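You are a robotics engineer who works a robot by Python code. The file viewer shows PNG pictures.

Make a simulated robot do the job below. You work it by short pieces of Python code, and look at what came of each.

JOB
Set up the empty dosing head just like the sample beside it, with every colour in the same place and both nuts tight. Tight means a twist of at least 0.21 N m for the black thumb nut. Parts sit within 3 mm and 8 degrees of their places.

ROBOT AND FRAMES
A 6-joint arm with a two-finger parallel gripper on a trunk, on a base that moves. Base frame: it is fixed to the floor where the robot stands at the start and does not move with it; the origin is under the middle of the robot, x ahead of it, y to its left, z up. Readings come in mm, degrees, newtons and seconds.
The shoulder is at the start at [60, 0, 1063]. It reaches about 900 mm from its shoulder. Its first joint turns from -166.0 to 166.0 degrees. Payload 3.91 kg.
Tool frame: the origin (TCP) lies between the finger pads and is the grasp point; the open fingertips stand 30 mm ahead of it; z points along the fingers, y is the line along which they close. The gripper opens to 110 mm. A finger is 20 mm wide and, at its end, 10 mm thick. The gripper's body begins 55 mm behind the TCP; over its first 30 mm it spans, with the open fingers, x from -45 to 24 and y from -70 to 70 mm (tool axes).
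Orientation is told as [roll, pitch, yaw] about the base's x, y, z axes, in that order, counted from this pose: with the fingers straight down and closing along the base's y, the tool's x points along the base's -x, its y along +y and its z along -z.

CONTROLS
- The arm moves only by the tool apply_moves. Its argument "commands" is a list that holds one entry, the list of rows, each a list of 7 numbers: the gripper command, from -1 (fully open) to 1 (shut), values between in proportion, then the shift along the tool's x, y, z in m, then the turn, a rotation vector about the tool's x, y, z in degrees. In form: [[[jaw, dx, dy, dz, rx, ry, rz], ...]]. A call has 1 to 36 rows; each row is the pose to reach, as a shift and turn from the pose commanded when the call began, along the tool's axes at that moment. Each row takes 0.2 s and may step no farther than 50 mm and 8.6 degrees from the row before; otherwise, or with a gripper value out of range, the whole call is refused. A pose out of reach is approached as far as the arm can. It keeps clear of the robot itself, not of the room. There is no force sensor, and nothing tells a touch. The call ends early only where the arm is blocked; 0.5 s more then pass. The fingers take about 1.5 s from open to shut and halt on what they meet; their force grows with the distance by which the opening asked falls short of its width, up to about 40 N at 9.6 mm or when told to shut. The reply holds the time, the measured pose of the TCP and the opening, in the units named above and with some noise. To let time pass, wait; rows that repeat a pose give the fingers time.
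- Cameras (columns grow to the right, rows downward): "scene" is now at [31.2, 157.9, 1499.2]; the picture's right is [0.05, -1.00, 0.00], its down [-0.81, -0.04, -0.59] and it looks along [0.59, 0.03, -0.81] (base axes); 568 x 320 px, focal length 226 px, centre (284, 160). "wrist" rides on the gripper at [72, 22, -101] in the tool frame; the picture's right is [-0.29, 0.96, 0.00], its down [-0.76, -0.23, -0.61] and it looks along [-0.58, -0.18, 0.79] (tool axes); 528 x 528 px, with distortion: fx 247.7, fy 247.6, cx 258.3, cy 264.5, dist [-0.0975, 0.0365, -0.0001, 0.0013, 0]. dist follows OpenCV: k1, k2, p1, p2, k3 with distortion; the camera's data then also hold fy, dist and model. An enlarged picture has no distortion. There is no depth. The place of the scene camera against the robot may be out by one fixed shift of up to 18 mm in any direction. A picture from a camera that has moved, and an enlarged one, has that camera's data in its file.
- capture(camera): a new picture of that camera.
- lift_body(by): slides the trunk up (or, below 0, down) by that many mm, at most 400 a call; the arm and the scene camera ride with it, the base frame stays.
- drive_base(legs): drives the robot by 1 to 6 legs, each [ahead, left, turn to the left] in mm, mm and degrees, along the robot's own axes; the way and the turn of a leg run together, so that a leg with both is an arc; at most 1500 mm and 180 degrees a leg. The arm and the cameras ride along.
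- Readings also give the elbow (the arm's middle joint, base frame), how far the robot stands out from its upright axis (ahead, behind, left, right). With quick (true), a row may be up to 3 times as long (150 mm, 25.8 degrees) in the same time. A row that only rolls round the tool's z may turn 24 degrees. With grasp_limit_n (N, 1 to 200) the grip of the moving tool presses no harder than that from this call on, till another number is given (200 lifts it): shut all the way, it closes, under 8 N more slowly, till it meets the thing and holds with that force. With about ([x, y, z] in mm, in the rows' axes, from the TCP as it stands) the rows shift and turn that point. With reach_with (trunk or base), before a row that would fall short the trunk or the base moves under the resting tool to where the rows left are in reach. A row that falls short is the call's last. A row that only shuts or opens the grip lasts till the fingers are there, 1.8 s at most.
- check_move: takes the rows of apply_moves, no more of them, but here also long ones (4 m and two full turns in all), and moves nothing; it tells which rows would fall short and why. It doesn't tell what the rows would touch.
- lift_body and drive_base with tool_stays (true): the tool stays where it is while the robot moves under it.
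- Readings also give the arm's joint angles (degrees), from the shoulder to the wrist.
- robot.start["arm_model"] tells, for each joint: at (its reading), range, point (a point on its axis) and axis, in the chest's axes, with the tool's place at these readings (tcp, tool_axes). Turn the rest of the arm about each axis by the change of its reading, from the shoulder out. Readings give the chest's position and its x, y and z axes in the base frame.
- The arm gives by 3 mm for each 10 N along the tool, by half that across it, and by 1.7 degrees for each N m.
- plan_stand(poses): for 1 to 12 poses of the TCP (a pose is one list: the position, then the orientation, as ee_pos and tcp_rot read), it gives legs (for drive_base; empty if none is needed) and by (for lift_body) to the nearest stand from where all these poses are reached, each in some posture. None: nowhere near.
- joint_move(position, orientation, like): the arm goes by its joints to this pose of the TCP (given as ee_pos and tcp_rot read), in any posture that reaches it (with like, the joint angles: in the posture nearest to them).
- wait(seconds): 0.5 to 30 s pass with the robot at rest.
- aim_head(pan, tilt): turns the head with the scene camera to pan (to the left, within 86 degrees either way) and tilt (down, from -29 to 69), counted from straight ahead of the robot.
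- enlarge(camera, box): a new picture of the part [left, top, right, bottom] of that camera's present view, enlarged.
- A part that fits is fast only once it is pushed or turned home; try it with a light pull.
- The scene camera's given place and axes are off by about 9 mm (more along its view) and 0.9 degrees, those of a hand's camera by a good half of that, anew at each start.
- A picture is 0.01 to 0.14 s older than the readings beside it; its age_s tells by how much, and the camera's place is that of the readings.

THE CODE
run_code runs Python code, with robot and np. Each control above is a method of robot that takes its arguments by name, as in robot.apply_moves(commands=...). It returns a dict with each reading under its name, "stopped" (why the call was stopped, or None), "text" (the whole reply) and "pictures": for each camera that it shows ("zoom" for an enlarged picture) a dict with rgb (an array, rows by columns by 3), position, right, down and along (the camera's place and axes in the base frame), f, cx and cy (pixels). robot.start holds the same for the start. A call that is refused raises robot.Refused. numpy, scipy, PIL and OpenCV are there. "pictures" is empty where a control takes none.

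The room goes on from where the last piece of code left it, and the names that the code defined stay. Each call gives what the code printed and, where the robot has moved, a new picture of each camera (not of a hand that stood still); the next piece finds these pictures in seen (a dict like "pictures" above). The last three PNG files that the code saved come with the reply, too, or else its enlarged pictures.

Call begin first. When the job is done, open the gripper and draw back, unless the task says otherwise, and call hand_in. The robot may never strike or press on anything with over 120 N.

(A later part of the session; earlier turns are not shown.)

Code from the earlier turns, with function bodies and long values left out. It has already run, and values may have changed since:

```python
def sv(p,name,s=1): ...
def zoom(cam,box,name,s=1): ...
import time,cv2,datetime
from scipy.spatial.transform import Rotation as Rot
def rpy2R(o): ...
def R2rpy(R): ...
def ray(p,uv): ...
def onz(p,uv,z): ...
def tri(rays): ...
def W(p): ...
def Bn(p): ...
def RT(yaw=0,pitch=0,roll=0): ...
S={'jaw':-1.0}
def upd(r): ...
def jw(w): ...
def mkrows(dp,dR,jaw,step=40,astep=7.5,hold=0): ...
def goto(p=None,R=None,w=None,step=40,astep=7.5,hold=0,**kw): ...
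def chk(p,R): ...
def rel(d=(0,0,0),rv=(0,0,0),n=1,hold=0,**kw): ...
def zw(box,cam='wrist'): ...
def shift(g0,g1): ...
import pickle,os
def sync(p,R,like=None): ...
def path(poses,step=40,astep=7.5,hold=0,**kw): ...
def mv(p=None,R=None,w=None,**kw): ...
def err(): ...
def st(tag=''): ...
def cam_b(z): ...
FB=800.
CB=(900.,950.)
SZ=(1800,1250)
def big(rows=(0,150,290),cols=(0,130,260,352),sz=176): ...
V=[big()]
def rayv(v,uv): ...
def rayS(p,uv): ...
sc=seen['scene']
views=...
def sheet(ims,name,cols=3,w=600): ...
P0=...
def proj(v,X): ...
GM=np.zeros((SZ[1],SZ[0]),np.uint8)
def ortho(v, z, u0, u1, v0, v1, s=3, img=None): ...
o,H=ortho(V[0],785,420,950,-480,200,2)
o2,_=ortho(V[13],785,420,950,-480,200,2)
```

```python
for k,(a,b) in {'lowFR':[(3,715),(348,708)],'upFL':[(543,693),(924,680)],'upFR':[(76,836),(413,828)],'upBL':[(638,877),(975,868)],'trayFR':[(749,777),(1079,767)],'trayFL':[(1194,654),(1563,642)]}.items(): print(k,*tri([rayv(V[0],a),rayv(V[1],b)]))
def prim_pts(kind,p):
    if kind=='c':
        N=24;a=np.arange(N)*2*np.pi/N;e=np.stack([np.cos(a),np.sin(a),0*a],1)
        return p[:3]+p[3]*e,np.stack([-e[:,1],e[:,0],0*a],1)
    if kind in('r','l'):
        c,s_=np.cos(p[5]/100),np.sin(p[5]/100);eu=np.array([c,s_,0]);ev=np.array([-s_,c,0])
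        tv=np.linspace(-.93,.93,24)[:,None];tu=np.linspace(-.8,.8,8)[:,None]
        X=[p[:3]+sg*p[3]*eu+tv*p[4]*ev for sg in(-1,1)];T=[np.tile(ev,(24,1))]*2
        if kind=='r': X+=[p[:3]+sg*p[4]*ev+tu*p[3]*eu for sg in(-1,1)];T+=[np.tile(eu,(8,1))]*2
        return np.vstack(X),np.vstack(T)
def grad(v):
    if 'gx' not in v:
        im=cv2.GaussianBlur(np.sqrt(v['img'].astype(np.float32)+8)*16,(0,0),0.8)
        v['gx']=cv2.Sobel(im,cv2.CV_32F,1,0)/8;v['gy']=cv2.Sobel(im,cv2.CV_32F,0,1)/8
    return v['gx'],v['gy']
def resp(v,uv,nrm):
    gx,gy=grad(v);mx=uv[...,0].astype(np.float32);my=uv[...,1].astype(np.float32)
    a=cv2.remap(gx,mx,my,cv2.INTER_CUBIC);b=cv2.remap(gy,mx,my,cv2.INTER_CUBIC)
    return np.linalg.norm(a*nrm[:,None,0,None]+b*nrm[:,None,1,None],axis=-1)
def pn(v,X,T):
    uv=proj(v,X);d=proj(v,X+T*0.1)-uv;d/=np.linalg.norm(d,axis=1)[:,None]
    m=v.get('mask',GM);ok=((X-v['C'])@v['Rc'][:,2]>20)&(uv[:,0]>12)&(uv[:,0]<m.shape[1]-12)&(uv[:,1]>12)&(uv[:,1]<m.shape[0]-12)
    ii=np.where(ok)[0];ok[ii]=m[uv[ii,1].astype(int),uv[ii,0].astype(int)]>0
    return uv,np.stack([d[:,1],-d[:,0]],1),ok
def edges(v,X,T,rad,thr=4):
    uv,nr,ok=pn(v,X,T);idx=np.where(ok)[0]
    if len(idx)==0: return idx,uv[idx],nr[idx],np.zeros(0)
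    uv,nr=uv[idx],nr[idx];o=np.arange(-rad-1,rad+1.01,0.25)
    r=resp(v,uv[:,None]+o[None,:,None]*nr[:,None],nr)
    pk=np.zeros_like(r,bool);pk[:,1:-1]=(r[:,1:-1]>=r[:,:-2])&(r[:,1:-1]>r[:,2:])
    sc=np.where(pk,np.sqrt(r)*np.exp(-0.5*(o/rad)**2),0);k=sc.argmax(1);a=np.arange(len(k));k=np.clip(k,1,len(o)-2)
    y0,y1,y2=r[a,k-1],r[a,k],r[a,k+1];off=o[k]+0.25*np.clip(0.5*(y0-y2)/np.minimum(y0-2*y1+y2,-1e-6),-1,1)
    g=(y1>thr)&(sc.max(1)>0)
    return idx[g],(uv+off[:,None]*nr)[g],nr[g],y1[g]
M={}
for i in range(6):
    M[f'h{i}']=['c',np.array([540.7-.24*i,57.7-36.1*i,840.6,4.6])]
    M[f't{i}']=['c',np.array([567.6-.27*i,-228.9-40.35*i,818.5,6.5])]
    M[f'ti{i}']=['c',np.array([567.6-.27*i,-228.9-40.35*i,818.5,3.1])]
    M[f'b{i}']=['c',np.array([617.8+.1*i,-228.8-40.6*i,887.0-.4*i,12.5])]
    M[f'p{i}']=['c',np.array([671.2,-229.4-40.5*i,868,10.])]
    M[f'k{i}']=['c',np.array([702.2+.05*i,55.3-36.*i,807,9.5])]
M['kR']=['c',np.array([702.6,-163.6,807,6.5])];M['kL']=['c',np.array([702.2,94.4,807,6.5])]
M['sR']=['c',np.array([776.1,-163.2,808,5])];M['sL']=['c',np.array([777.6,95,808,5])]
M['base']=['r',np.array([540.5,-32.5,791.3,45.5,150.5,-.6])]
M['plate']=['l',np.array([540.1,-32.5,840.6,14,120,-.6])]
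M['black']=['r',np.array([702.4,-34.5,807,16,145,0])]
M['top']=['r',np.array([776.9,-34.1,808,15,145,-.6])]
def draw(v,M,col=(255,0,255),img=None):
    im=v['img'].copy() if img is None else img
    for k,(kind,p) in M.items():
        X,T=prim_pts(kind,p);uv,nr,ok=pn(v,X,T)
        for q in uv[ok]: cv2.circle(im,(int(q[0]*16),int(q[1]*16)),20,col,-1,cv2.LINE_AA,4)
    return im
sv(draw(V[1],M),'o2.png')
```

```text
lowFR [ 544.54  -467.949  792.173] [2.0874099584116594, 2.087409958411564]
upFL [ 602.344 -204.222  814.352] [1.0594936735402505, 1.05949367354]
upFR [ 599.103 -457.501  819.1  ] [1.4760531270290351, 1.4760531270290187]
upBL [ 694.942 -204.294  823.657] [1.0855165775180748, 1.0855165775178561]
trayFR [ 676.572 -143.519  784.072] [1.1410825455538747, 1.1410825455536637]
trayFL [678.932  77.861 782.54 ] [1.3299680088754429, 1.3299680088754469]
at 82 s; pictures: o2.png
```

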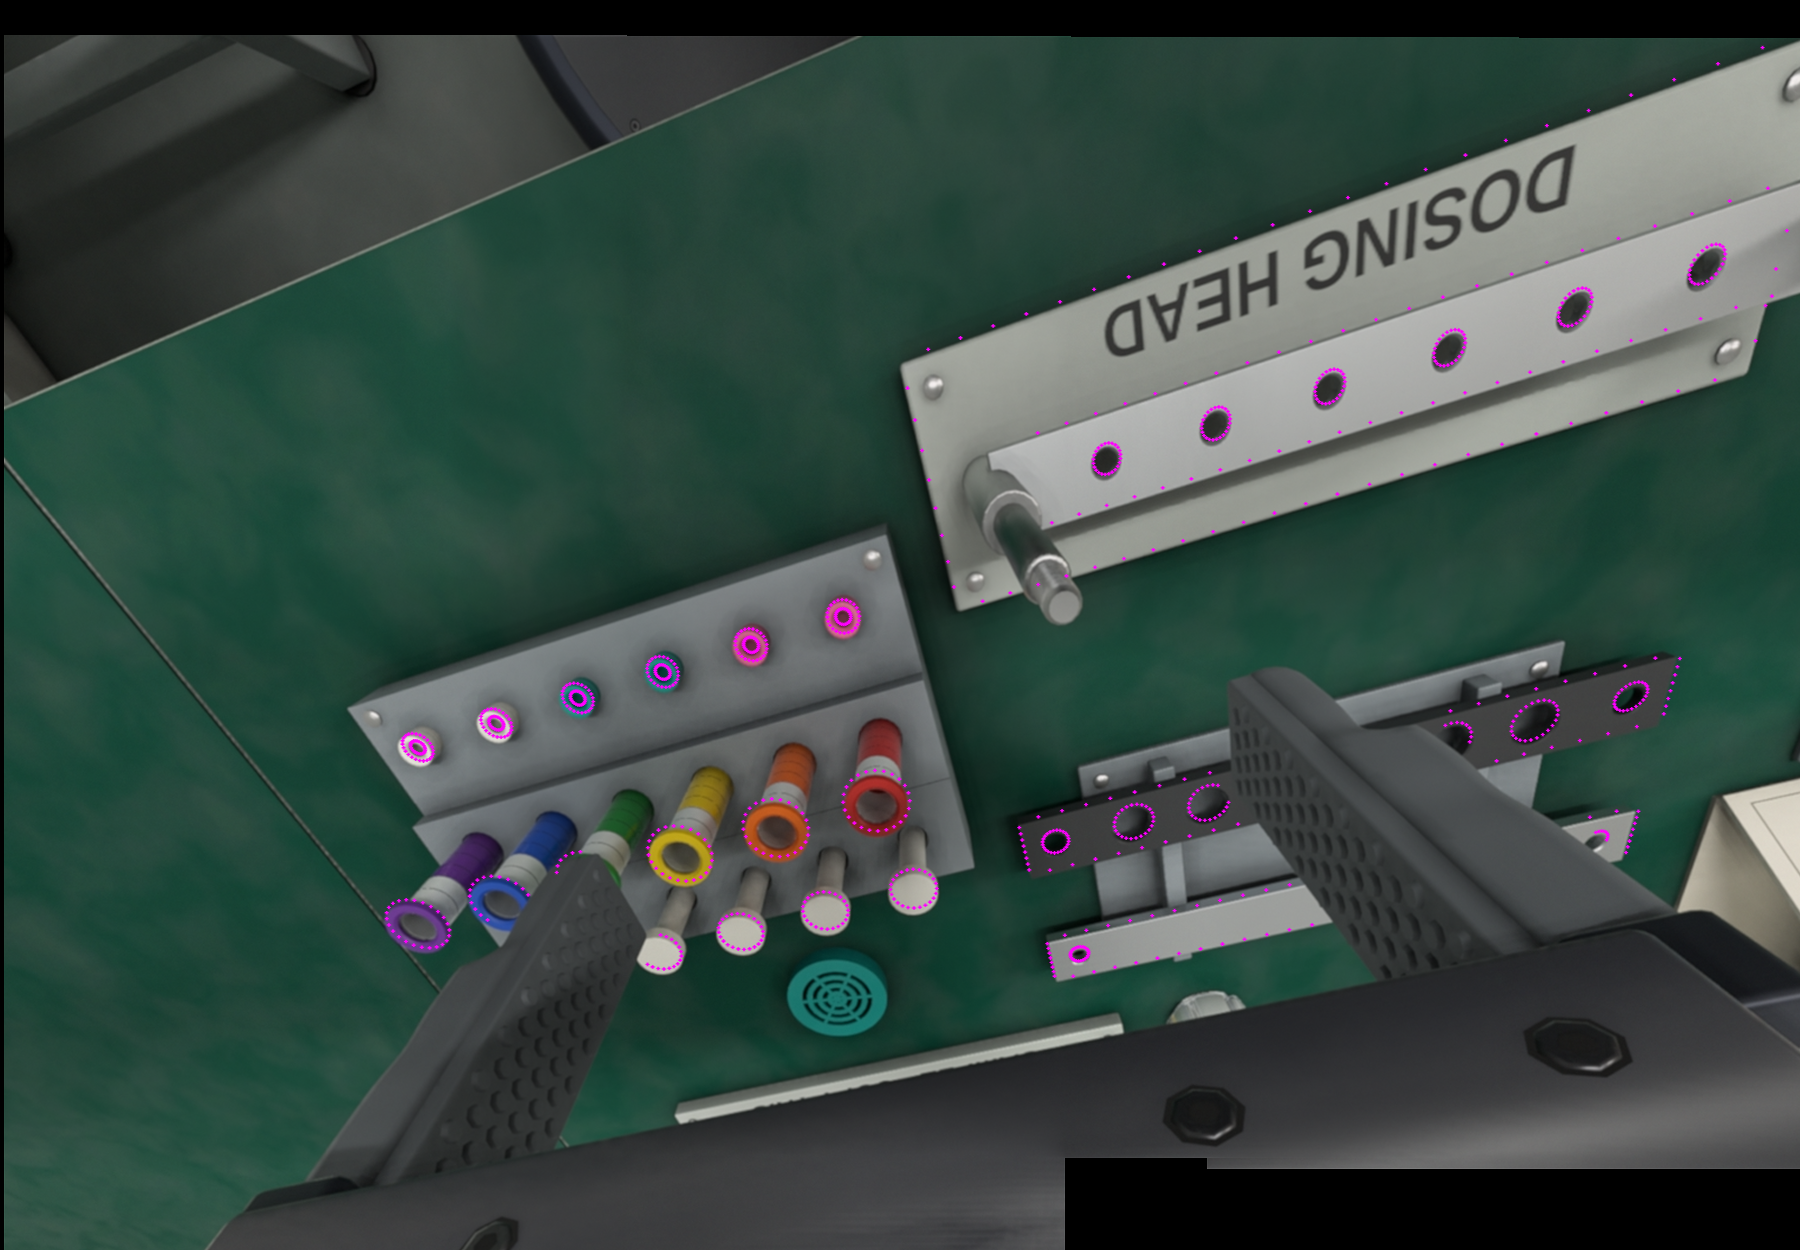

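```python
def ortho_R(A):
    u,_,vt=np.linalg.svd(A);return u@vt
HE0=(np.array([72.,22,-101]),ortho_R(np.mean([v['Rcmd'].T@v['Rc'] for v in V],0)))
print(HE0[1].T, np.mean([v['Rcmd'].T@(v['C']-v['c']) for v in V],0))
for v in V: v.setdefault('C0',v['C'].copy());v.setdefault('Rc0',v['Rc'].copy())
def allpts(M):
    r=[prim_pts(*m) for m in M.values()];return np.vstack([a for a,b in r]),np.vstack([b for a,b in r])
def coarse(v,M,rng=14,stp=1.0):
    X,T=allpts(M);best=None
    for rng_,st_ in((rng,stp*1.5),(2,.5),(.6,.2)):
        C0=v['C'].copy();res=[]
        g=np.arange(-rng_,rng_+.01,st_)
        for dz in ((-4,-2,0,2,4) if rng_>5 else g[::2]):
            v['C']=C0+[0,0,dz];uv,nr,ok=pn(v,X,T)
            if ok.sum()<10: v['C']=C0;return 0
            D=np.stack(np.meshgrid(g,g,[0]),-1).reshape(-1,3)
            r=resp(v,proj(v,X[ok][:,None]-D[None]),nr[ok]);sc=np.minimum(r,15).mean(0);k=sc.argmax();res.append((sc[k],v['C']+D[k]))
        best=max(res,key=lambda a:a[0]);v['C']=best[1]
    return best[0]
for i,v in enumerate(V):
    v['C']=v['c']+v['Rcmd']@HE0[0];v['Rc']=v['Rcmd']@HE0[1];C0=v['C'].copy()
    s_=coarse(v,M);print(i,round(s_,2),v['C']-C0,R2rpy(v['Rcmd']))
def pert(v,d):
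    return dict(C=v['C']+d[:3],Rc=Rot.from_rotvec(d[3:]/300).as_matrix()@v['Rc'],f=v['f'],cx=v['cx'],cy=v['cy'])
HE=[HE0[0].copy(),HE0[1].copy()]
def prior_res(v,w,he):
    Cp=v['c']+v['Rcmd']@he[0];Rp=v['Rcmd']@he[1]
    Rt=w['Rc']@he[1].T
    return np.r_[(w['C']-Rt@he[0]-v['c'])/0.9,Rot.from_matrix(w['Rc']@Rp.T).as_rotvec(degrees=True)/0.15]
def hep(he,d): return [he[0]+d[:3],Rot.from_rotvec(d[3:]/300).as_matrix()@he[1]]
def BA(V,M,rad,sig=1.0,free=None,fixhe=False,fixviews=False,iters=2):
    keys=list(M);free=keys if free is None else free
    off={};n=6*len(V)+6
    for k in keys: off[k]=n;n+=len(M[k][1])
    meas=[]
    for i,v in enumerate(V):
        for k in keys:
            X,T=prim_pts(*M[k]);idx,m,nr,g=edges(v,X,T,rad)
            if len(idx)>=4: meas.append((i,k,idx,m,nr,np.minimum(g/12,1)))
    for it in range(iters):
        H=np.zeros((n,n));b=np.zeros(n);allr=[]
        PV=[[pert(v,e*1e-3) for e in np.eye(6)] for v in V]
        PX={k:[prim_pts(M[k][0],M[k][1]+e*1e-3)[0] for e in np.eye(len(M[k][1]))] for k in keys};X0={k:prim_pts(*M[k])[0] for k in keys}
        for i,k,idx,m,nr,g in meas:
            v=V[i];X=X0[k][idx];f=lambda w,X:((proj(w,X)-m)*nr).sum(1)
            r=f(v,X);J=np.stack([(f(w,X)-r)*1e3 for w in PV[i]]+[(f(v,Y[idx])-r)*1e3 for Y in PX[k]],1)
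            w=g/(1+(r/sig)**2)**2/1.5**2;ii=np.r_[6*i:6*i+6,off[k]:off[k]+len(M[k][1])]
            H[np.ix_(ii,ii)]+=J.T@(J*w[:,None]);b[ii]+=J.T@(w*r);allr.append(r)
        h=6*len(V)
        for i,v in enumerate(V):
            r=prior_res(v,v,HE);J=np.stack([(prior_res(v,w,HE)-r)*1e3 for w in PV[i]]+[(prior_res(v,v,hep(HE,e*1e-3))-r)*1e3 for e in np.eye(6)],1)
            ii=np.r_[6*i:6*i+6,h:h+6];H[np.ix_(ii,ii)]+=J.T@J;b[ii]+=J.T@r
        dm=np.full(n,0.05);dm[:h+6]=1e-3
        if fixhe: dm[h:h+6]=1e9
        if fixviews: dm[:h]=1e9
        for k in keys:
            if k not in free: dm[off[k]:off[k]+len(M[k][1])]=1e9
        d=-np.linalg.solve(H+np.diag(dm),b)
        for i,v in enumerate(V): w=pert(v,d[6*i:6*i+6]);v['C'],v['Rc']=w['C'],w['Rc']
        HE[:]=hep(HE,d[h:h+6])
        for k in keys: M[k][1]=M[k][1]+d[off[k]:off[k]+len(M[k][1])]
    r=np.concatenate(allr);return len(r),np.median(np.abs(r)),(np.abs(r)<1).mean()
for rad,sig in[(7,5),(6,4),(5,3),(4,2.5),(4,2),(3,1.5),(3,1.5),(2.5,1.2),(2.5,1.2)]: print(rad,BA(V,M,rad,sig))
print(HE[0],Rot.from_matrix(HE[1]@HE0[1].T).as_rotvec(degrees=True))
for i,v in enumerate(V): print(i,prior_res(v,v,HE)*np.r_[.9,.9,.9,.15,.15,.15])
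for k in sorted(M): print(k,M[k][1].round(2))
```

```text
[[-0.289  0.957  0.   ]
 [-0.761 -0.229 -0.607]
 [-0.581 -0.176  0.795]] [ 71.951  22.131 -99.617]
0 10.74 [ 1.2 -1.  -1.6] [0. 0. 0.]
1 11.8 [-1.4 -1.7 -2.4] [0. 0. 0.]
2 10.28 [-2.8 -4.  -1.2] [0. 0. 0.]
3 11.35 [-4.  -5.5  0.8] [  0.   0. -45.]
4 11.39 [-8.7 -2.  -0.8] [  0.   0. -90.]
5 11.18 [-7.3  1.9  0.4] [  0.   0. -90.]
6 11.41 [-5.2 -1.2 -2.2] [  0.   0. -90.]
7 12.26 [-9.5  0.3  0.8] [   0.    0. -150.]
8 12.87 [-1.3  1.2 -5.2] [-0. 20. -0.]
9 12.72 [ 2.2  1.5 -1.6] [  0. -20.  -0.]
10 11.35 [-0.3  4.7 -0.2] [ 0.  0. 90.]
11 12.07 [ 0.5  3.5 -0.2] [ 0.  0. 90.]
12 12.02 [-5.   3.  -1.2] [ 0.  0. 90.]
13 11.26 [-5.   5.5 -0.2] [  0.   0. 140.]
14 10.76 [ 0.7  0.5 -1.2] [-0.  0.  0.]
7 (11171, np.float64(0.5400295450839357), np.float64(0.7303732879777997))
6 (11194, np.float64(0.3654585226173463), np.float64(0.8542969447918528))
5 (11182, np.float64(0.32414787062239747), np.float64(0.8790019674476838))
4 (11175, np.float64(0.30443894551291695), np.float64(0.8913646532438478))
4 (11178, np.float64(0.2937646802056377), np.float64(0.8965825729110753))
3 (11162, np.float64(0.28025109534474063), np.float64(0.9044078122200323))
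3 (11160, np.float64(0.2746606175502143), np.float64(0.9067204301075269))
2.5 (11125, np.float64(0.26794166286523763), np.float64(0.9092134831460674))
2.5 (11123, np.float64(0.2659040082640788), np.float64(0.9089274476310348))
[ 64.555  18.129 -97.294] [-0.07   0.604 -0.575]
0 [ 0.804 -0.382  0.076 -0.087  0.031  0.223]
1 [ 0.697 -0.753 -1.631 -0.06  -0.104  0.219]
2 [ 0.368 -0.964 -0.415 -0.001  0.06   0.212]
3 [ 0.787  0.438  0.813 -0.179 -0.041 -0.022]
4 [-0.545  0.663  0.199  0.154  0.156 -0.075]
5 [-0.403  2.208  0.826  0.046  0.12   0.014]
6 [-0.513  0.615 -0.886  0.015  0.027  0.049]
7 [-0.78  -1.836  1.356 -0.292 -0.013 -0.03 ]
8 [ 0.618 -0.391  0.46   0.071  0.056  0.014]
9 [ 0.699  0.407 -0.878  0.22  -0.167  0.049]
10 [ 0.948 -0.402 -0.002 -0.111 -0.04  -0.005]
11 [ 0.158 -0.499  0.106 -0.074 -0.041 -0.183]
12 [-2.105  0.056  0.178  0.048 -0.049 -0.148]
13 [-0.23   0.285  0.448 -0.03  -0.017 -0.15 ]
14 [-0.503  0.557 -0.628  0.122  0.029 -0.114]
b0 [ 624.44 -229.74  885.84   11.95]
b1 [ 624.53 -269.71  885.82   12.01]
b2 [ 624.63 -309.66  885.83   12.06]
b3 [ 624.74 -349.58  885.55   11.93]
b4 [ 624.86 -389.53  885.73   11.99]
b5 [ 624.91 -429.4   885.89   12.08]
base [544.14 -35.54 791.92  44.94 149.58   0.28]
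black [704.94 -36.34 805.99  16.06 142.84   0.8 ]
h0 [543.9   54.27 840.05   4.84]
h1 [543.99  18.36 840.03   4.81]
h2 [544.08 -17.53 840.02   4.79]
h3 [544.17 -53.46 840.08   4.8 ]
h4 [544.27 -89.35 840.08   4.83]
h5 [ 544.37 -125.27  840.11    4.83]
k0 [704.06  53.79 805.08   9.59]
k1 [704.17  17.72 805.46   9.59]
k2 [704.4  -18.19 805.59   9.61]
k3 [704.71 -54.06 805.61   9.6 ]
k4 [705.05 -90.   805.47   9.57]
k5 [ 705.37 -125.77  805.52    9.65]
kL [703.78  91.32 805.38   5.98]
kR [ 705.87 -163.95  805.34    6.  ]
p0 [ 676.29 -229.58  867.62   10.45]
p1 [ 676.43 -269.57  867.58   10.46]
p2 [ 676.53 -309.48  867.62   10.47]
p3 [ 676.61 -349.37  867.63   10.48]
p4 [ 676.7  -389.32  867.51   10.5 ]
p5 [ 676.69 -429.08  867.7    10.56]
plate [544.22 -33.09 839.96  13.9  120.74   0.26]
sL [777.95  93.01 805.62   4.42]
sR [ 778.78 -162.51  805.48    4.34]
t0 [ 572.51 -229.86  820.      6.98]
t1 [ 572.59 -269.8   819.97    6.98]
t2 [ 573.9  -310.    820.17    5.74]
t3 [ 573.97 -350.09  820.18    5.67]
t4 [ 572.92 -389.5   819.91    7.08]
t5 [ 573.01 -429.41  819.87    7.08]
ti0 [ 572.54 -229.85  818.48    3.07]
ti1 [ 572.66 -269.81  818.45    3.06]
ti2 [ 572.76 -309.68  818.56    3.11]
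ti3 [ 572.86 -349.52  818.58    3.1 ]
ti4 [ 572.94 -389.46  818.5     3.02]
ti5 [ 573.03 -429.32  818.59    3.  ]
top [778.43 -34.88 806.1   14.16 142.79   0.24]
at 82 s; pictures: none, as the robot has not moved
```

```python
pickle.dump((M,HE),open('dat/M.pkl','wb'))
for k,(a,b) in {'Rtop':[(260,633),(1063,606)],'Rs2':[(323,600),(1048,575)],'Rs1':[(465,541),(1012,517)],'lowFR':[(3,715),(348,708)],'upFR':[(76,836),(413,828)],'upBL':[(638,877),(975,868)]}.items(): print(k,*tri([rayv(V[0],a),rayv(V[1],b)]))
def onplane(v,uv,ax,val):
    o,d=rayv(v,uv);return o+d*(val-o[ax])/d[ax]
for uv in [(1640,152),(1537,181),(1352,229)]: print(onplane(V[0],uv,1,92.2))
# fingertip corners in the tool frame
vt=dict(C=HE[0],Rc=HE[1],f=FB,cx=CB[0],cy=CB[1])
print(proj(vt,[[10,55,30],[-10,55,30],[10,-55,30],[-10,-55,30],[0,0,0],[0,0,30]]))
print(proj(dict(vt,C=HE0[0],Rc=HE0[1]),[[10,55,30],[-10,55,30],[10,-55,30],[-10,-55,30]]))
mv([640,-150,1060],RT(0));mv([700,-230,1040],RT(0,-35),hold=2);st();vs=big();sv(vs['img'],'o3.png')
```

```text
Rtop [ 544.278 -163.177  985.958] [0.01212447456899099, 0.012124474569034215]
Rs2 [ 543.345 -162.696  963.091] [0.043283967592157274, 0.04328396759202257]
Rs1 [ 543.303 -162.654  889.366] [0.3891727952660316, 0.38917279526618975]
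lowFR [ 551.693 -464.752  793.754] [0.9256566744786822, 0.9256566744786608]
upFR [ 605.812 -454.77   818.995] [0.2626468869864428, 0.26264688698665084]
upBL [ 698.765 -204.148  821.785] [0.07069421438498356, 0.07069421438508074]
[543.671  92.2   986.402]
[543.811  92.2   961.669]
[543.42   92.2   888.513]
[[1220.707  682.744]
 [1226.392  793.76 ]
 [ 599.665  851.33 ]
 [ 650.077  936.884]
 [ 905.787  919.177]
 [ 905.189  823.265]]
[[1195.243  712.173]
 [1203.43   814.517]
 [ 609.855  873.537]
 [ 658.242  952.559]]
 cmd [ 700. -230. 1040.] [  0. -35.  -0.] err [ 0.91 -0.72  2.1 ] [-0.25 -0.1  -0.27] w 110.0 q [16.2, 19.9, 0.0, 102.5, 21.3, 25.0, -32.5] t 85.2
at 85 s; pictures: scene, wrist, o3.png
```

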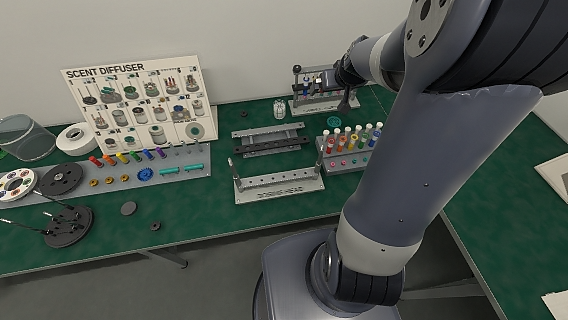

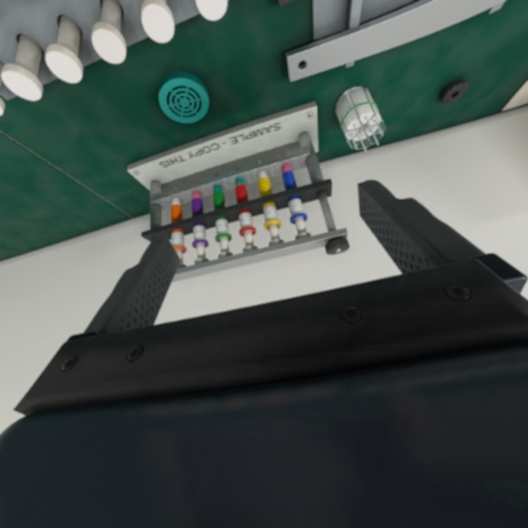

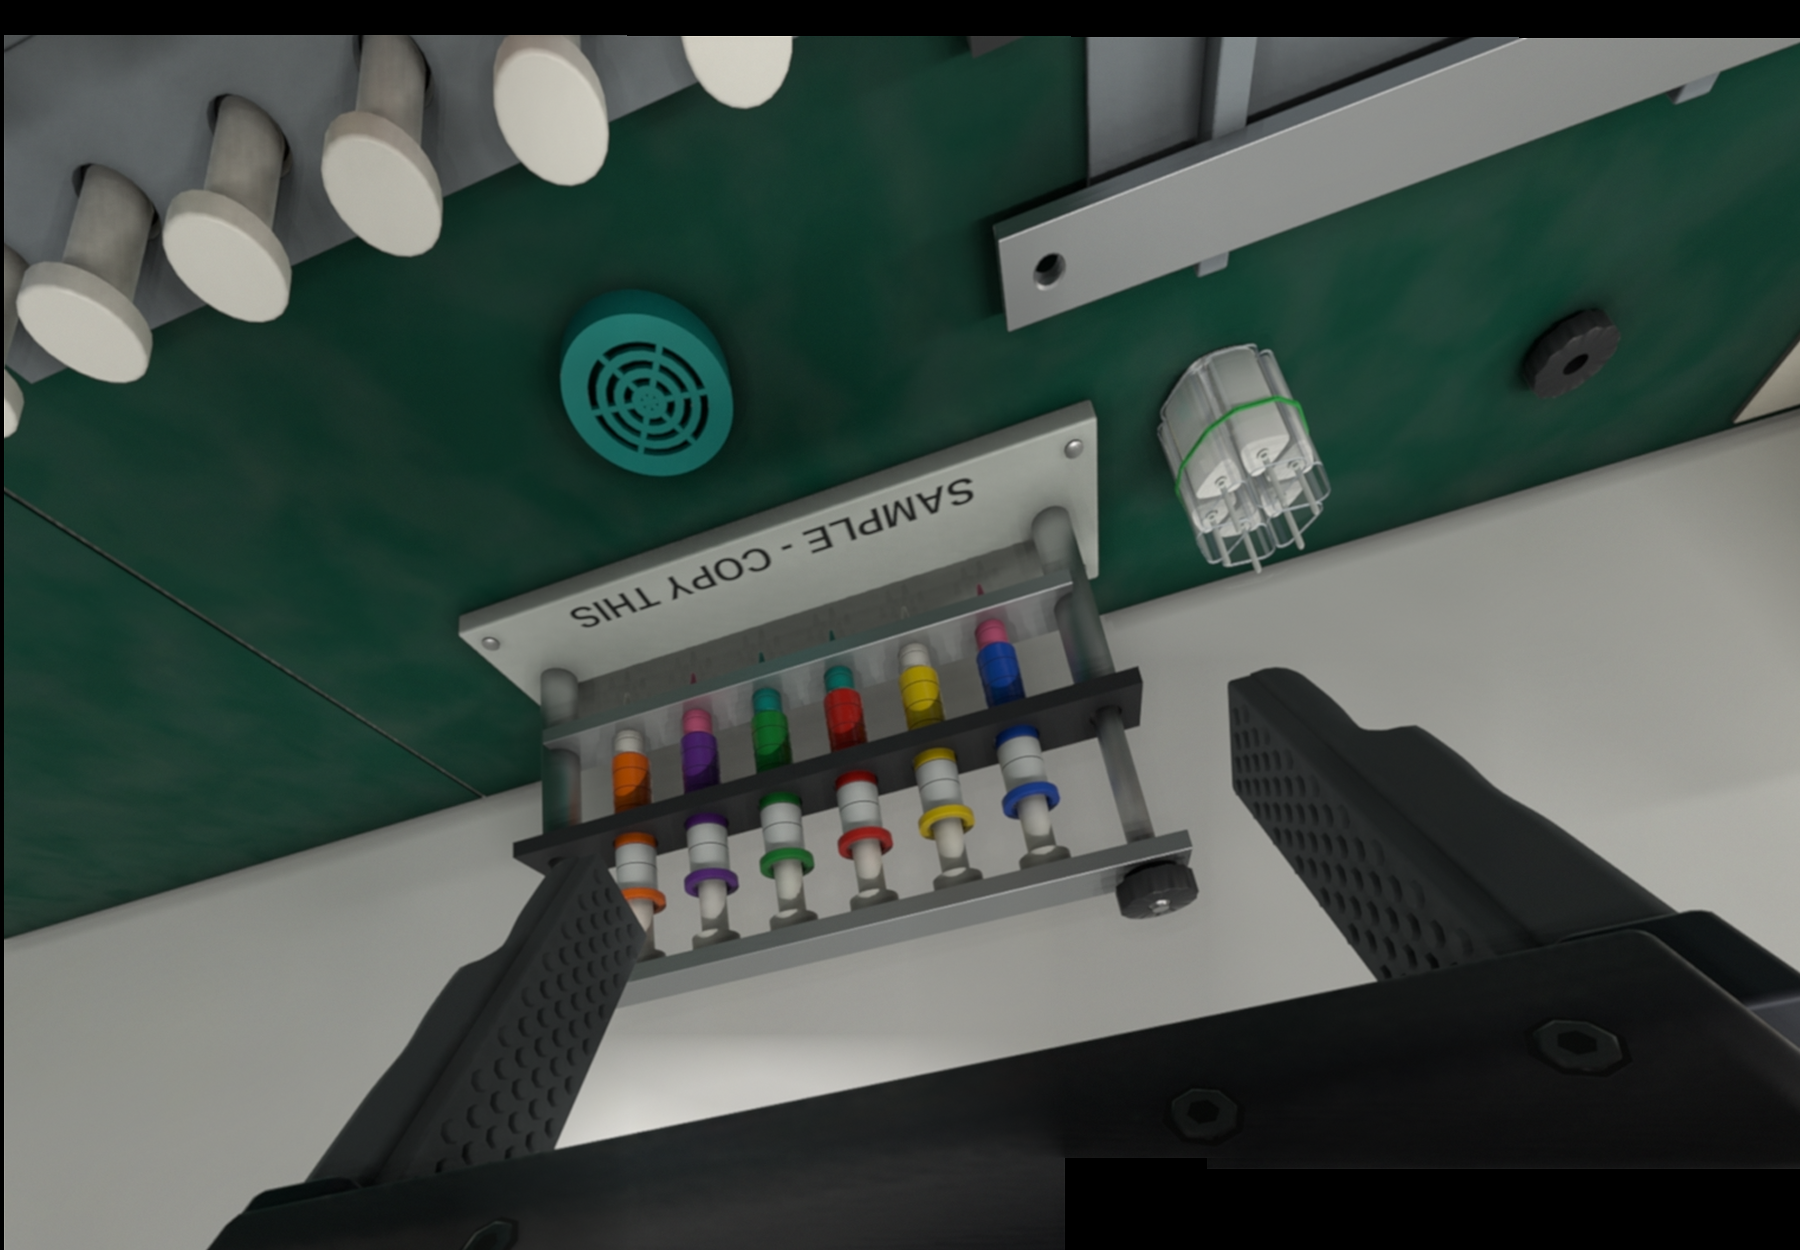

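```python
def setcam(v):
    v['C']=v['c']+v['Rcmd']@HE[0];v['Rc']=v['Rcmd']@HE[1];return v
setcam(vs);print(coarse(vs,{k:M[k] for k in M if k[0]=='p' and k!='plate' or k in('top','sR')},4))
for rad,sig in[(5,3),(3,1.5),(3,1.5)]: print(BA([vs],M,rad,sig,free=[],fixhe=True))
print(prior_res(vs,vs,HE))
for uv in [(1097,418),(460,632),(1097,575)]: print(onplane(vs,uv,2,792))
print('table',onplane(vs,(1091,400),0,onplane(vs,(1097,418),2,792)[0]))
def shot(X,half=44,cam=None):
    """enlarged hand-camera picture centred on bench point X"""
    v=setcam(dict(c=S['c'].copy(),Rcmd=S['Rc'].copy(),f=247.7,cx=258.3,cy=264.5))
    q=(np.array(X,float)-v['C'])@v['Rc'];x,y=q[:2]/q[2];r2=x*x+y*y;k=1-.0975*r2+.0365*r2*r2
    u_,v_=np.clip([258.3+247.7*x*k,264.5+247.6*y*k],half,528-half)
    z=zw([u_-half,v_-half,u_+half,v_+half])
    v.update(img=z['rgb'],f=z['f'],cx=z['cx'],cy=z['cy'],mask=np.full((528,528),255,np.uint8));return v
a=zw([262,150,352,260]);b=zw([160,180,262,282])
sv(np.hstack([a['rgb'],b['rgb']])[::-1,::-1],'o1.png',1.6)
za=dict(vs,img=a['rgb'],f=a['f'],cx=a['cx'],cy=a['cy'])
```

```text
12.108709779842192
(171, np.float64(0.29515037364293756), np.float64(0.8187134502923976))
(170, np.float64(0.23562062258807515), np.float64(0.9294117647058824))
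(171, np.float64(0.22574223915583902), np.float64(0.9239766081871345))
[ 0.155 -0.892  2.132 -0.526 -0.556 -1.729]
[ 848.956 -144.21   792.   ]
[ 848.483 -441.192  792.   ]
[ 936.66  -144.685  792.   ]
table [ 848.956 -144.221  781.757]
at 85 s; pictures: o1.png
```

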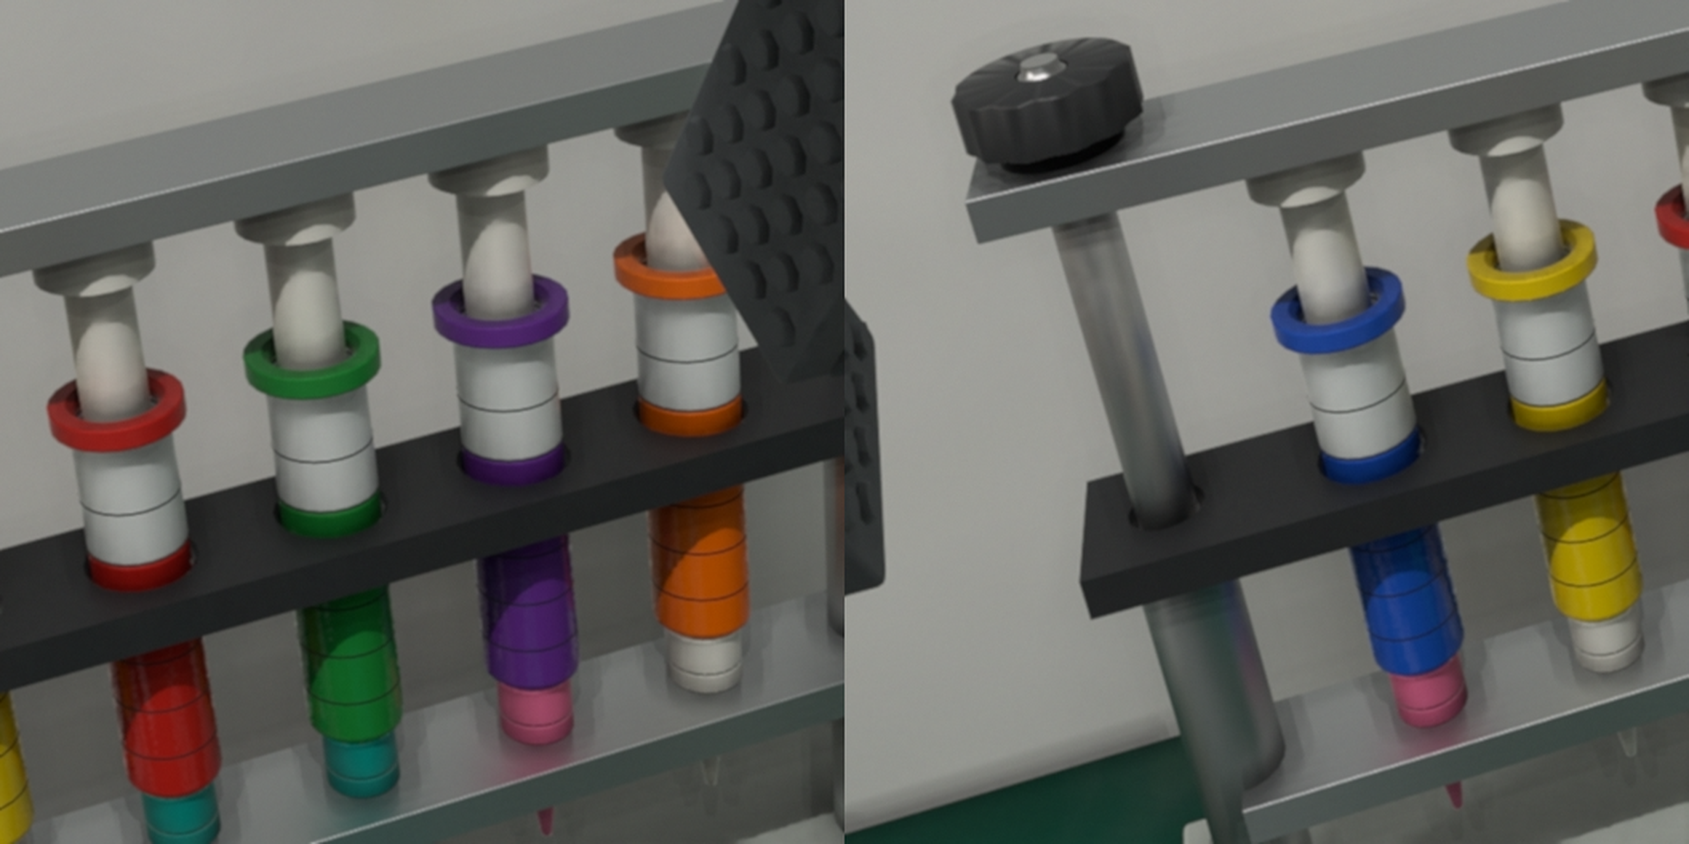

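```python
zb=dict(vs,img=a['rgb'],f=a['f'],cx=a['cx'],cy=a['cy'])
def f1(x,y): return (527.5-(x-845)/1.6,527.5-y/1.6)
for nm,xy,uu in [('flange top c',(1338,297),893.7),('flange front top',(1341,326),881.7),('flange front bot',(1343,351),881.7),('black front top',(1200,552),877.7),('black front bot',(1205,587),877.7),('barrel bot front',(1420,673),884.7),('hub bot front',(1432,725),886.7),('needle tip',(1459,807),893.7),('plate front top',(1400,775),879.7),('plate front bot',(1404,797),879.7),('topbar front top',(1200,146),879.7),('topbar front bot',(1206,186),879.7),('head bot front',(1308,206),883.2),('nut top',(1040,66),893.7),('nut L',(953,100),893.7),('nut R',(1133,50),893.7),('nut front top',(1050,104),879),('nut front bot',(1056,158),879)]:
    print(nm,onplane(zb,f1(*xy),0,uu).round(1))
mv([600,-100,1100],RT(0));mv([560,120,1150],RT(0),w=20,hold=3);st()
robot.aim_head(pan=0,tilt=40)
sc=robot.capture(camera='scene')['pictures']['scene']
def projS(p,X):
    q=(W(X)-p['position']);return np.array([p['cx']+p['f']*(q@p['right'])/(q@p['along']),p['cy']+p['f']*(q@p['down'])/(q@p['along'])])
def sshot(X,half=50,name=None,s=2):
    sc=robot.capture(camera='scene')['pictures']['scene'];u_,v_=projS(sc,X)
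    z=zw([max(0,u_-half),max(0,v_-half*.563),min(568,u_+half),min(320,v_+half*.563)],'scene')
    if name: sv(z,name,s)
    return z
z=sshot(S['c']+[0,0,70],130,'o2.png')
```

```text
flange top c [ 893.7 -204.5  930.5]
flange front top [ 881.7 -204.1  931. ]
flange front bot [ 881.7 -203.4  926.2]
black front top [ 877.7 -171.8  897.5]
black front bot [ 877.7 -171.   890.4]
barrel bot front [ 884.7 -203.2  854.7]
hub bot front [ 886.7 -203.   840.9]
needle tip [ 893.7 -204.1  814.2]
plate front top [ 879.7 -195.3  837.9]
plate front bot [ 879.7 -195.   832.7]
topbar front top [ 879.7 -189.   970.4]
topbar front bot [ 879.7 -188.3  963.3]
head bot front [ 883.2 -203.4  953.8]
nut top [ 893.7 -166.2  985.4]
nut L [ 893.7 -151.5  983. ]
nut R [ 893.7 -181.3  984.5]
nut front top [ 879.  -168.3  983.6]
nut front bot [ 879.  -166.9  974.5]
 cmd [ 560.  120. 1150.] [-0.  0.  0.] err [0.89 2.47 1.4 ] [ 0.2 -0.1  0.2] w 20.0 q [-37.1, 17.4, 0.0, 78.2, 0.1, 84.1, 37.2] t 90.1
at 91 s; pictures: scene, wrist, o2.png
```

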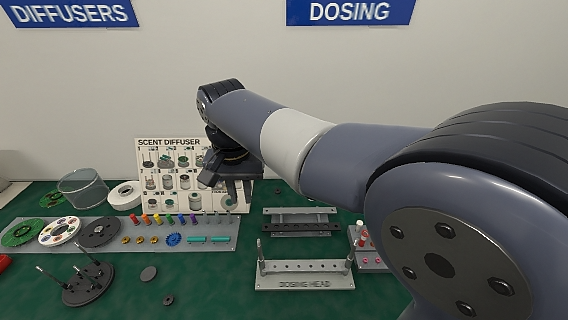

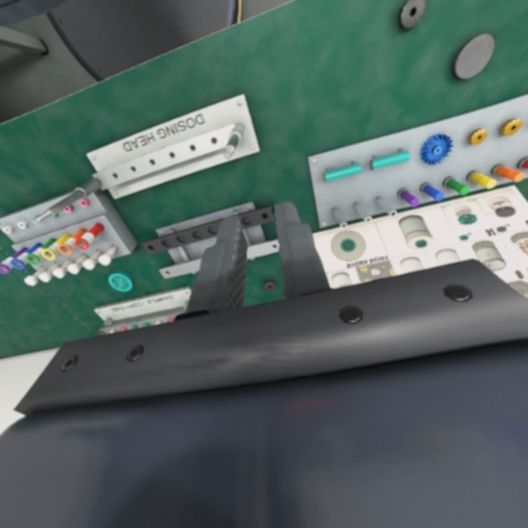

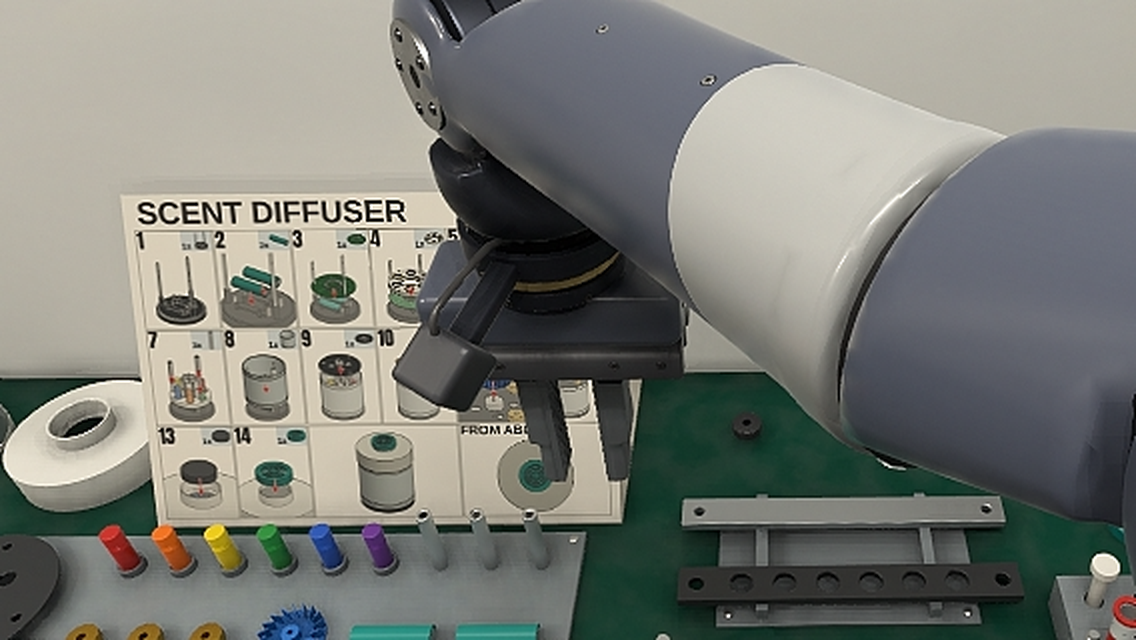

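```python
ims=[]
mv([560,200,1200],RT(-80,0,0),hold=2);st()
ims.append(sshot(S['c']+[0,0,50],90)['rgb'])
mv([640,200,1250],rpy2R([0,-40,0])@Rot.from_euler('z',90,degrees=True).as_matrix(),hold=2);st()
ims.append(sshot(S['c']+[-30,0,40],90)['rgb'])
mv([560,200,1200],RT(-80,0,0));mv(None,RT(-170),hold=2);st()
ims.append(sshot(S['c']+[0,0,50],90)['rgb'])
mv(None,RT(-80));mv(None,RT(0));mv(None,RT(90),hold=2)
ims.append(sshot(S['c']+[0,0,50],90)['rgb'])
sheet(ims,'o1.png',2,900)
```

```text
cmd [ 560.  200. 1200.] [  0.   0. -80.] err [ 0.79  0.97 -0.3 ] [-0.12  0.08 -0.2 ] w 20.0 q [-44.8, 25.2, 0.0, 59.6, 0.1, 95.4, 125.4] t 94.1
 cmd [ 640.  200. 1250.] [ 40.  -0. -90.] err [0.96 0.97 1.3 ] [-0.1  0.1 -0. ] w 20.0 q [-49.8, 19.5, 0.0, 66.7, -31.9, 68.8, 145.1] t 95.8
 cmd [ 560.  200. 1200.] [   0.    0. -170.] err [ 1.11 -0.44  0.9 ] [ 0.23  0.02 42.4 ] w 20.0 q [-44.6, 25.0, 0.0, 59.8, 0.3, 95.1, 172.5] t 99.3
at 108 s; pictures: scene, wrist, o1.png
```

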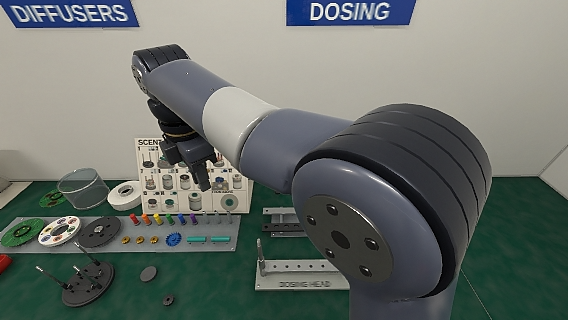

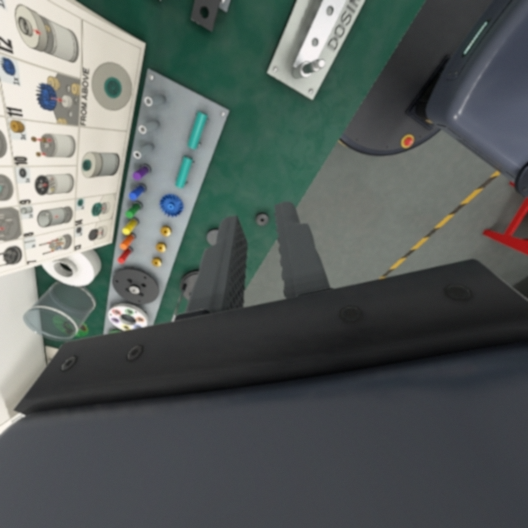

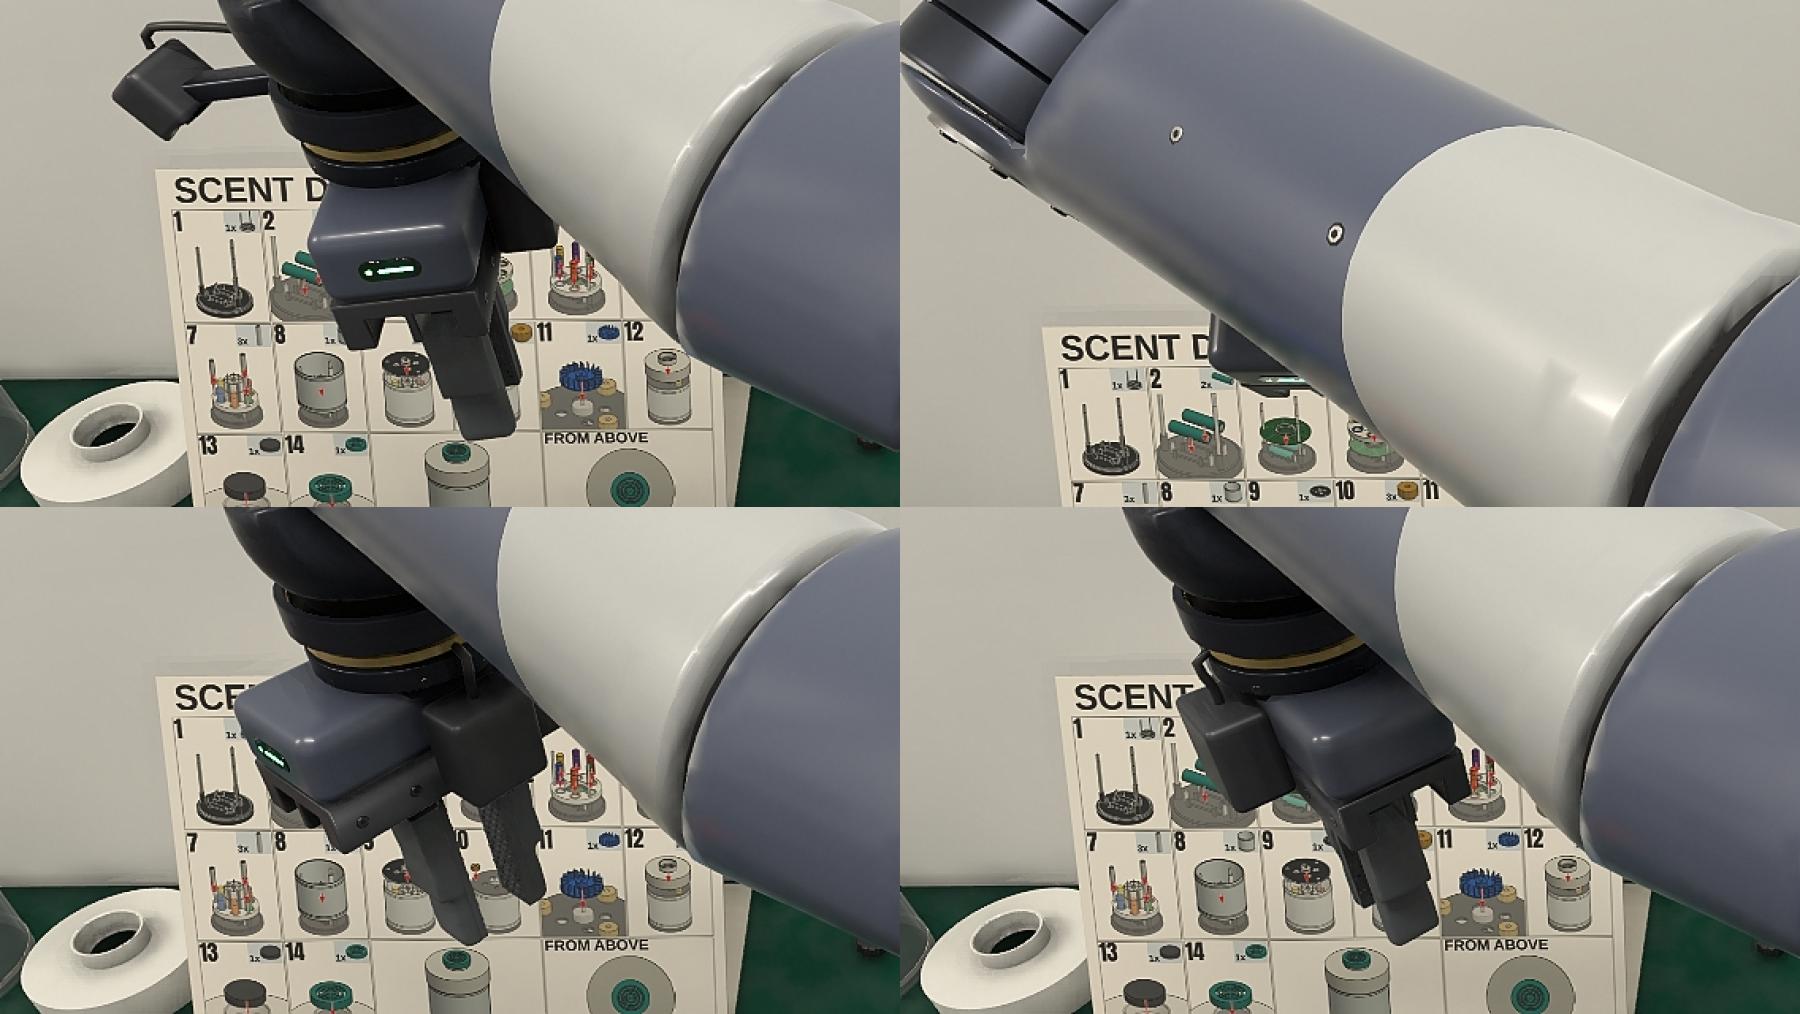

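```python
st()
_path=path
def path(poses,tol=8,**kw):
    r=_path(poses,**kw)
    e,a=err()
    if np.linalg.norm(e)>tol or np.linalg.norm(a)>3:
        print(r['text']);raise RuntimeError('pose error %s %s'%(e,a))
    return r
sync([560,200,1200],RT(0));st()
mv([560,-40,1100],RT(0),w=110,hold=3)
def tshot(Xt,half=44): return shot(S['c']+S['Rc']@np.array(Xt,float),half)
def tool_cam(v): return dict(v,C=HE[0],Rc=HE[1])
def mark(v,pts,s=2,col=(255,0,255)):
    im=cv2.resize(v['img'],None,fx=s,fy=s,interpolation=cv2.INTER_CUBIC)
    for q in proj(v,np.array(pts,float)):
        q=(q+.5)*s-.5;cv2.circle(im,(int(q[0]*16),int(q[1]*16)),32,col,-1,cv2.LINE_AA,4)
    return im
def fpts(w): return [[x,sg*w/2,z] for x in(-10,10) for sg in(-1,1) for z in(30,20,10,0)]
ims=[mark(tool_cam(tshot([0,55,25])),fpts(110),1.6),mark(tool_cam(tshot([0,-55,25])),fpts(110),1.6)]
mv(w=14,hold=3);st();ims.append(mark(tool_cam(tshot([0,0,20])),fpts(14),1.6))
mv(w=0,hold=3);st();ims.append(mark(tool_cam(tshot([0,0,20])),fpts(0),1.6))
sheet(ims,'o1.png',2,845)
robot.aim_head(pan=-10,tilt=60);
```

```text
cmd [ 560.  200. 1200.] [ 0.  0. 90.] err [ 1.35 -0.64  0.9 ] [ 0.06  0.13 42.5 ] w 20.0 q [-44.7, 25.1, 0.0, 59.8, 0.1, 95.2, -87.6] t 107.7
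 cmd [ 560.  200. 1200.] [0. 0. 0.] err [ 0.07 -0.36 -1.2 ] [ 0.1 -0.  -0.1] w 20.0 q [-44.9, 25.0, 0.0, 59.9, 0.2, 95.0, 45.3] t 110.8
 cmd [ 560.  -40. 1100.] [0. 0. 0.] err [ 2.4  -0.39 -1.6 ] [-0.1  0.1 -0.1] w 14.1 q [-14.9, 9.0, 0.0, 97.2, -0.1, 73.8, 15.2] t 115.0
 cmd [ 560.  -40. 1100.] [0. 0. 0.] err [ 2.7  -0.71 -1.9 ] [-0.1  0.1 -0.1] w 0.0 q [-14.9, 9.1, 0.0, 97.2, -0.2, 73.8, 15.2] t 116.2
at 117 s; pictures: scene, wrist, o1.png
```

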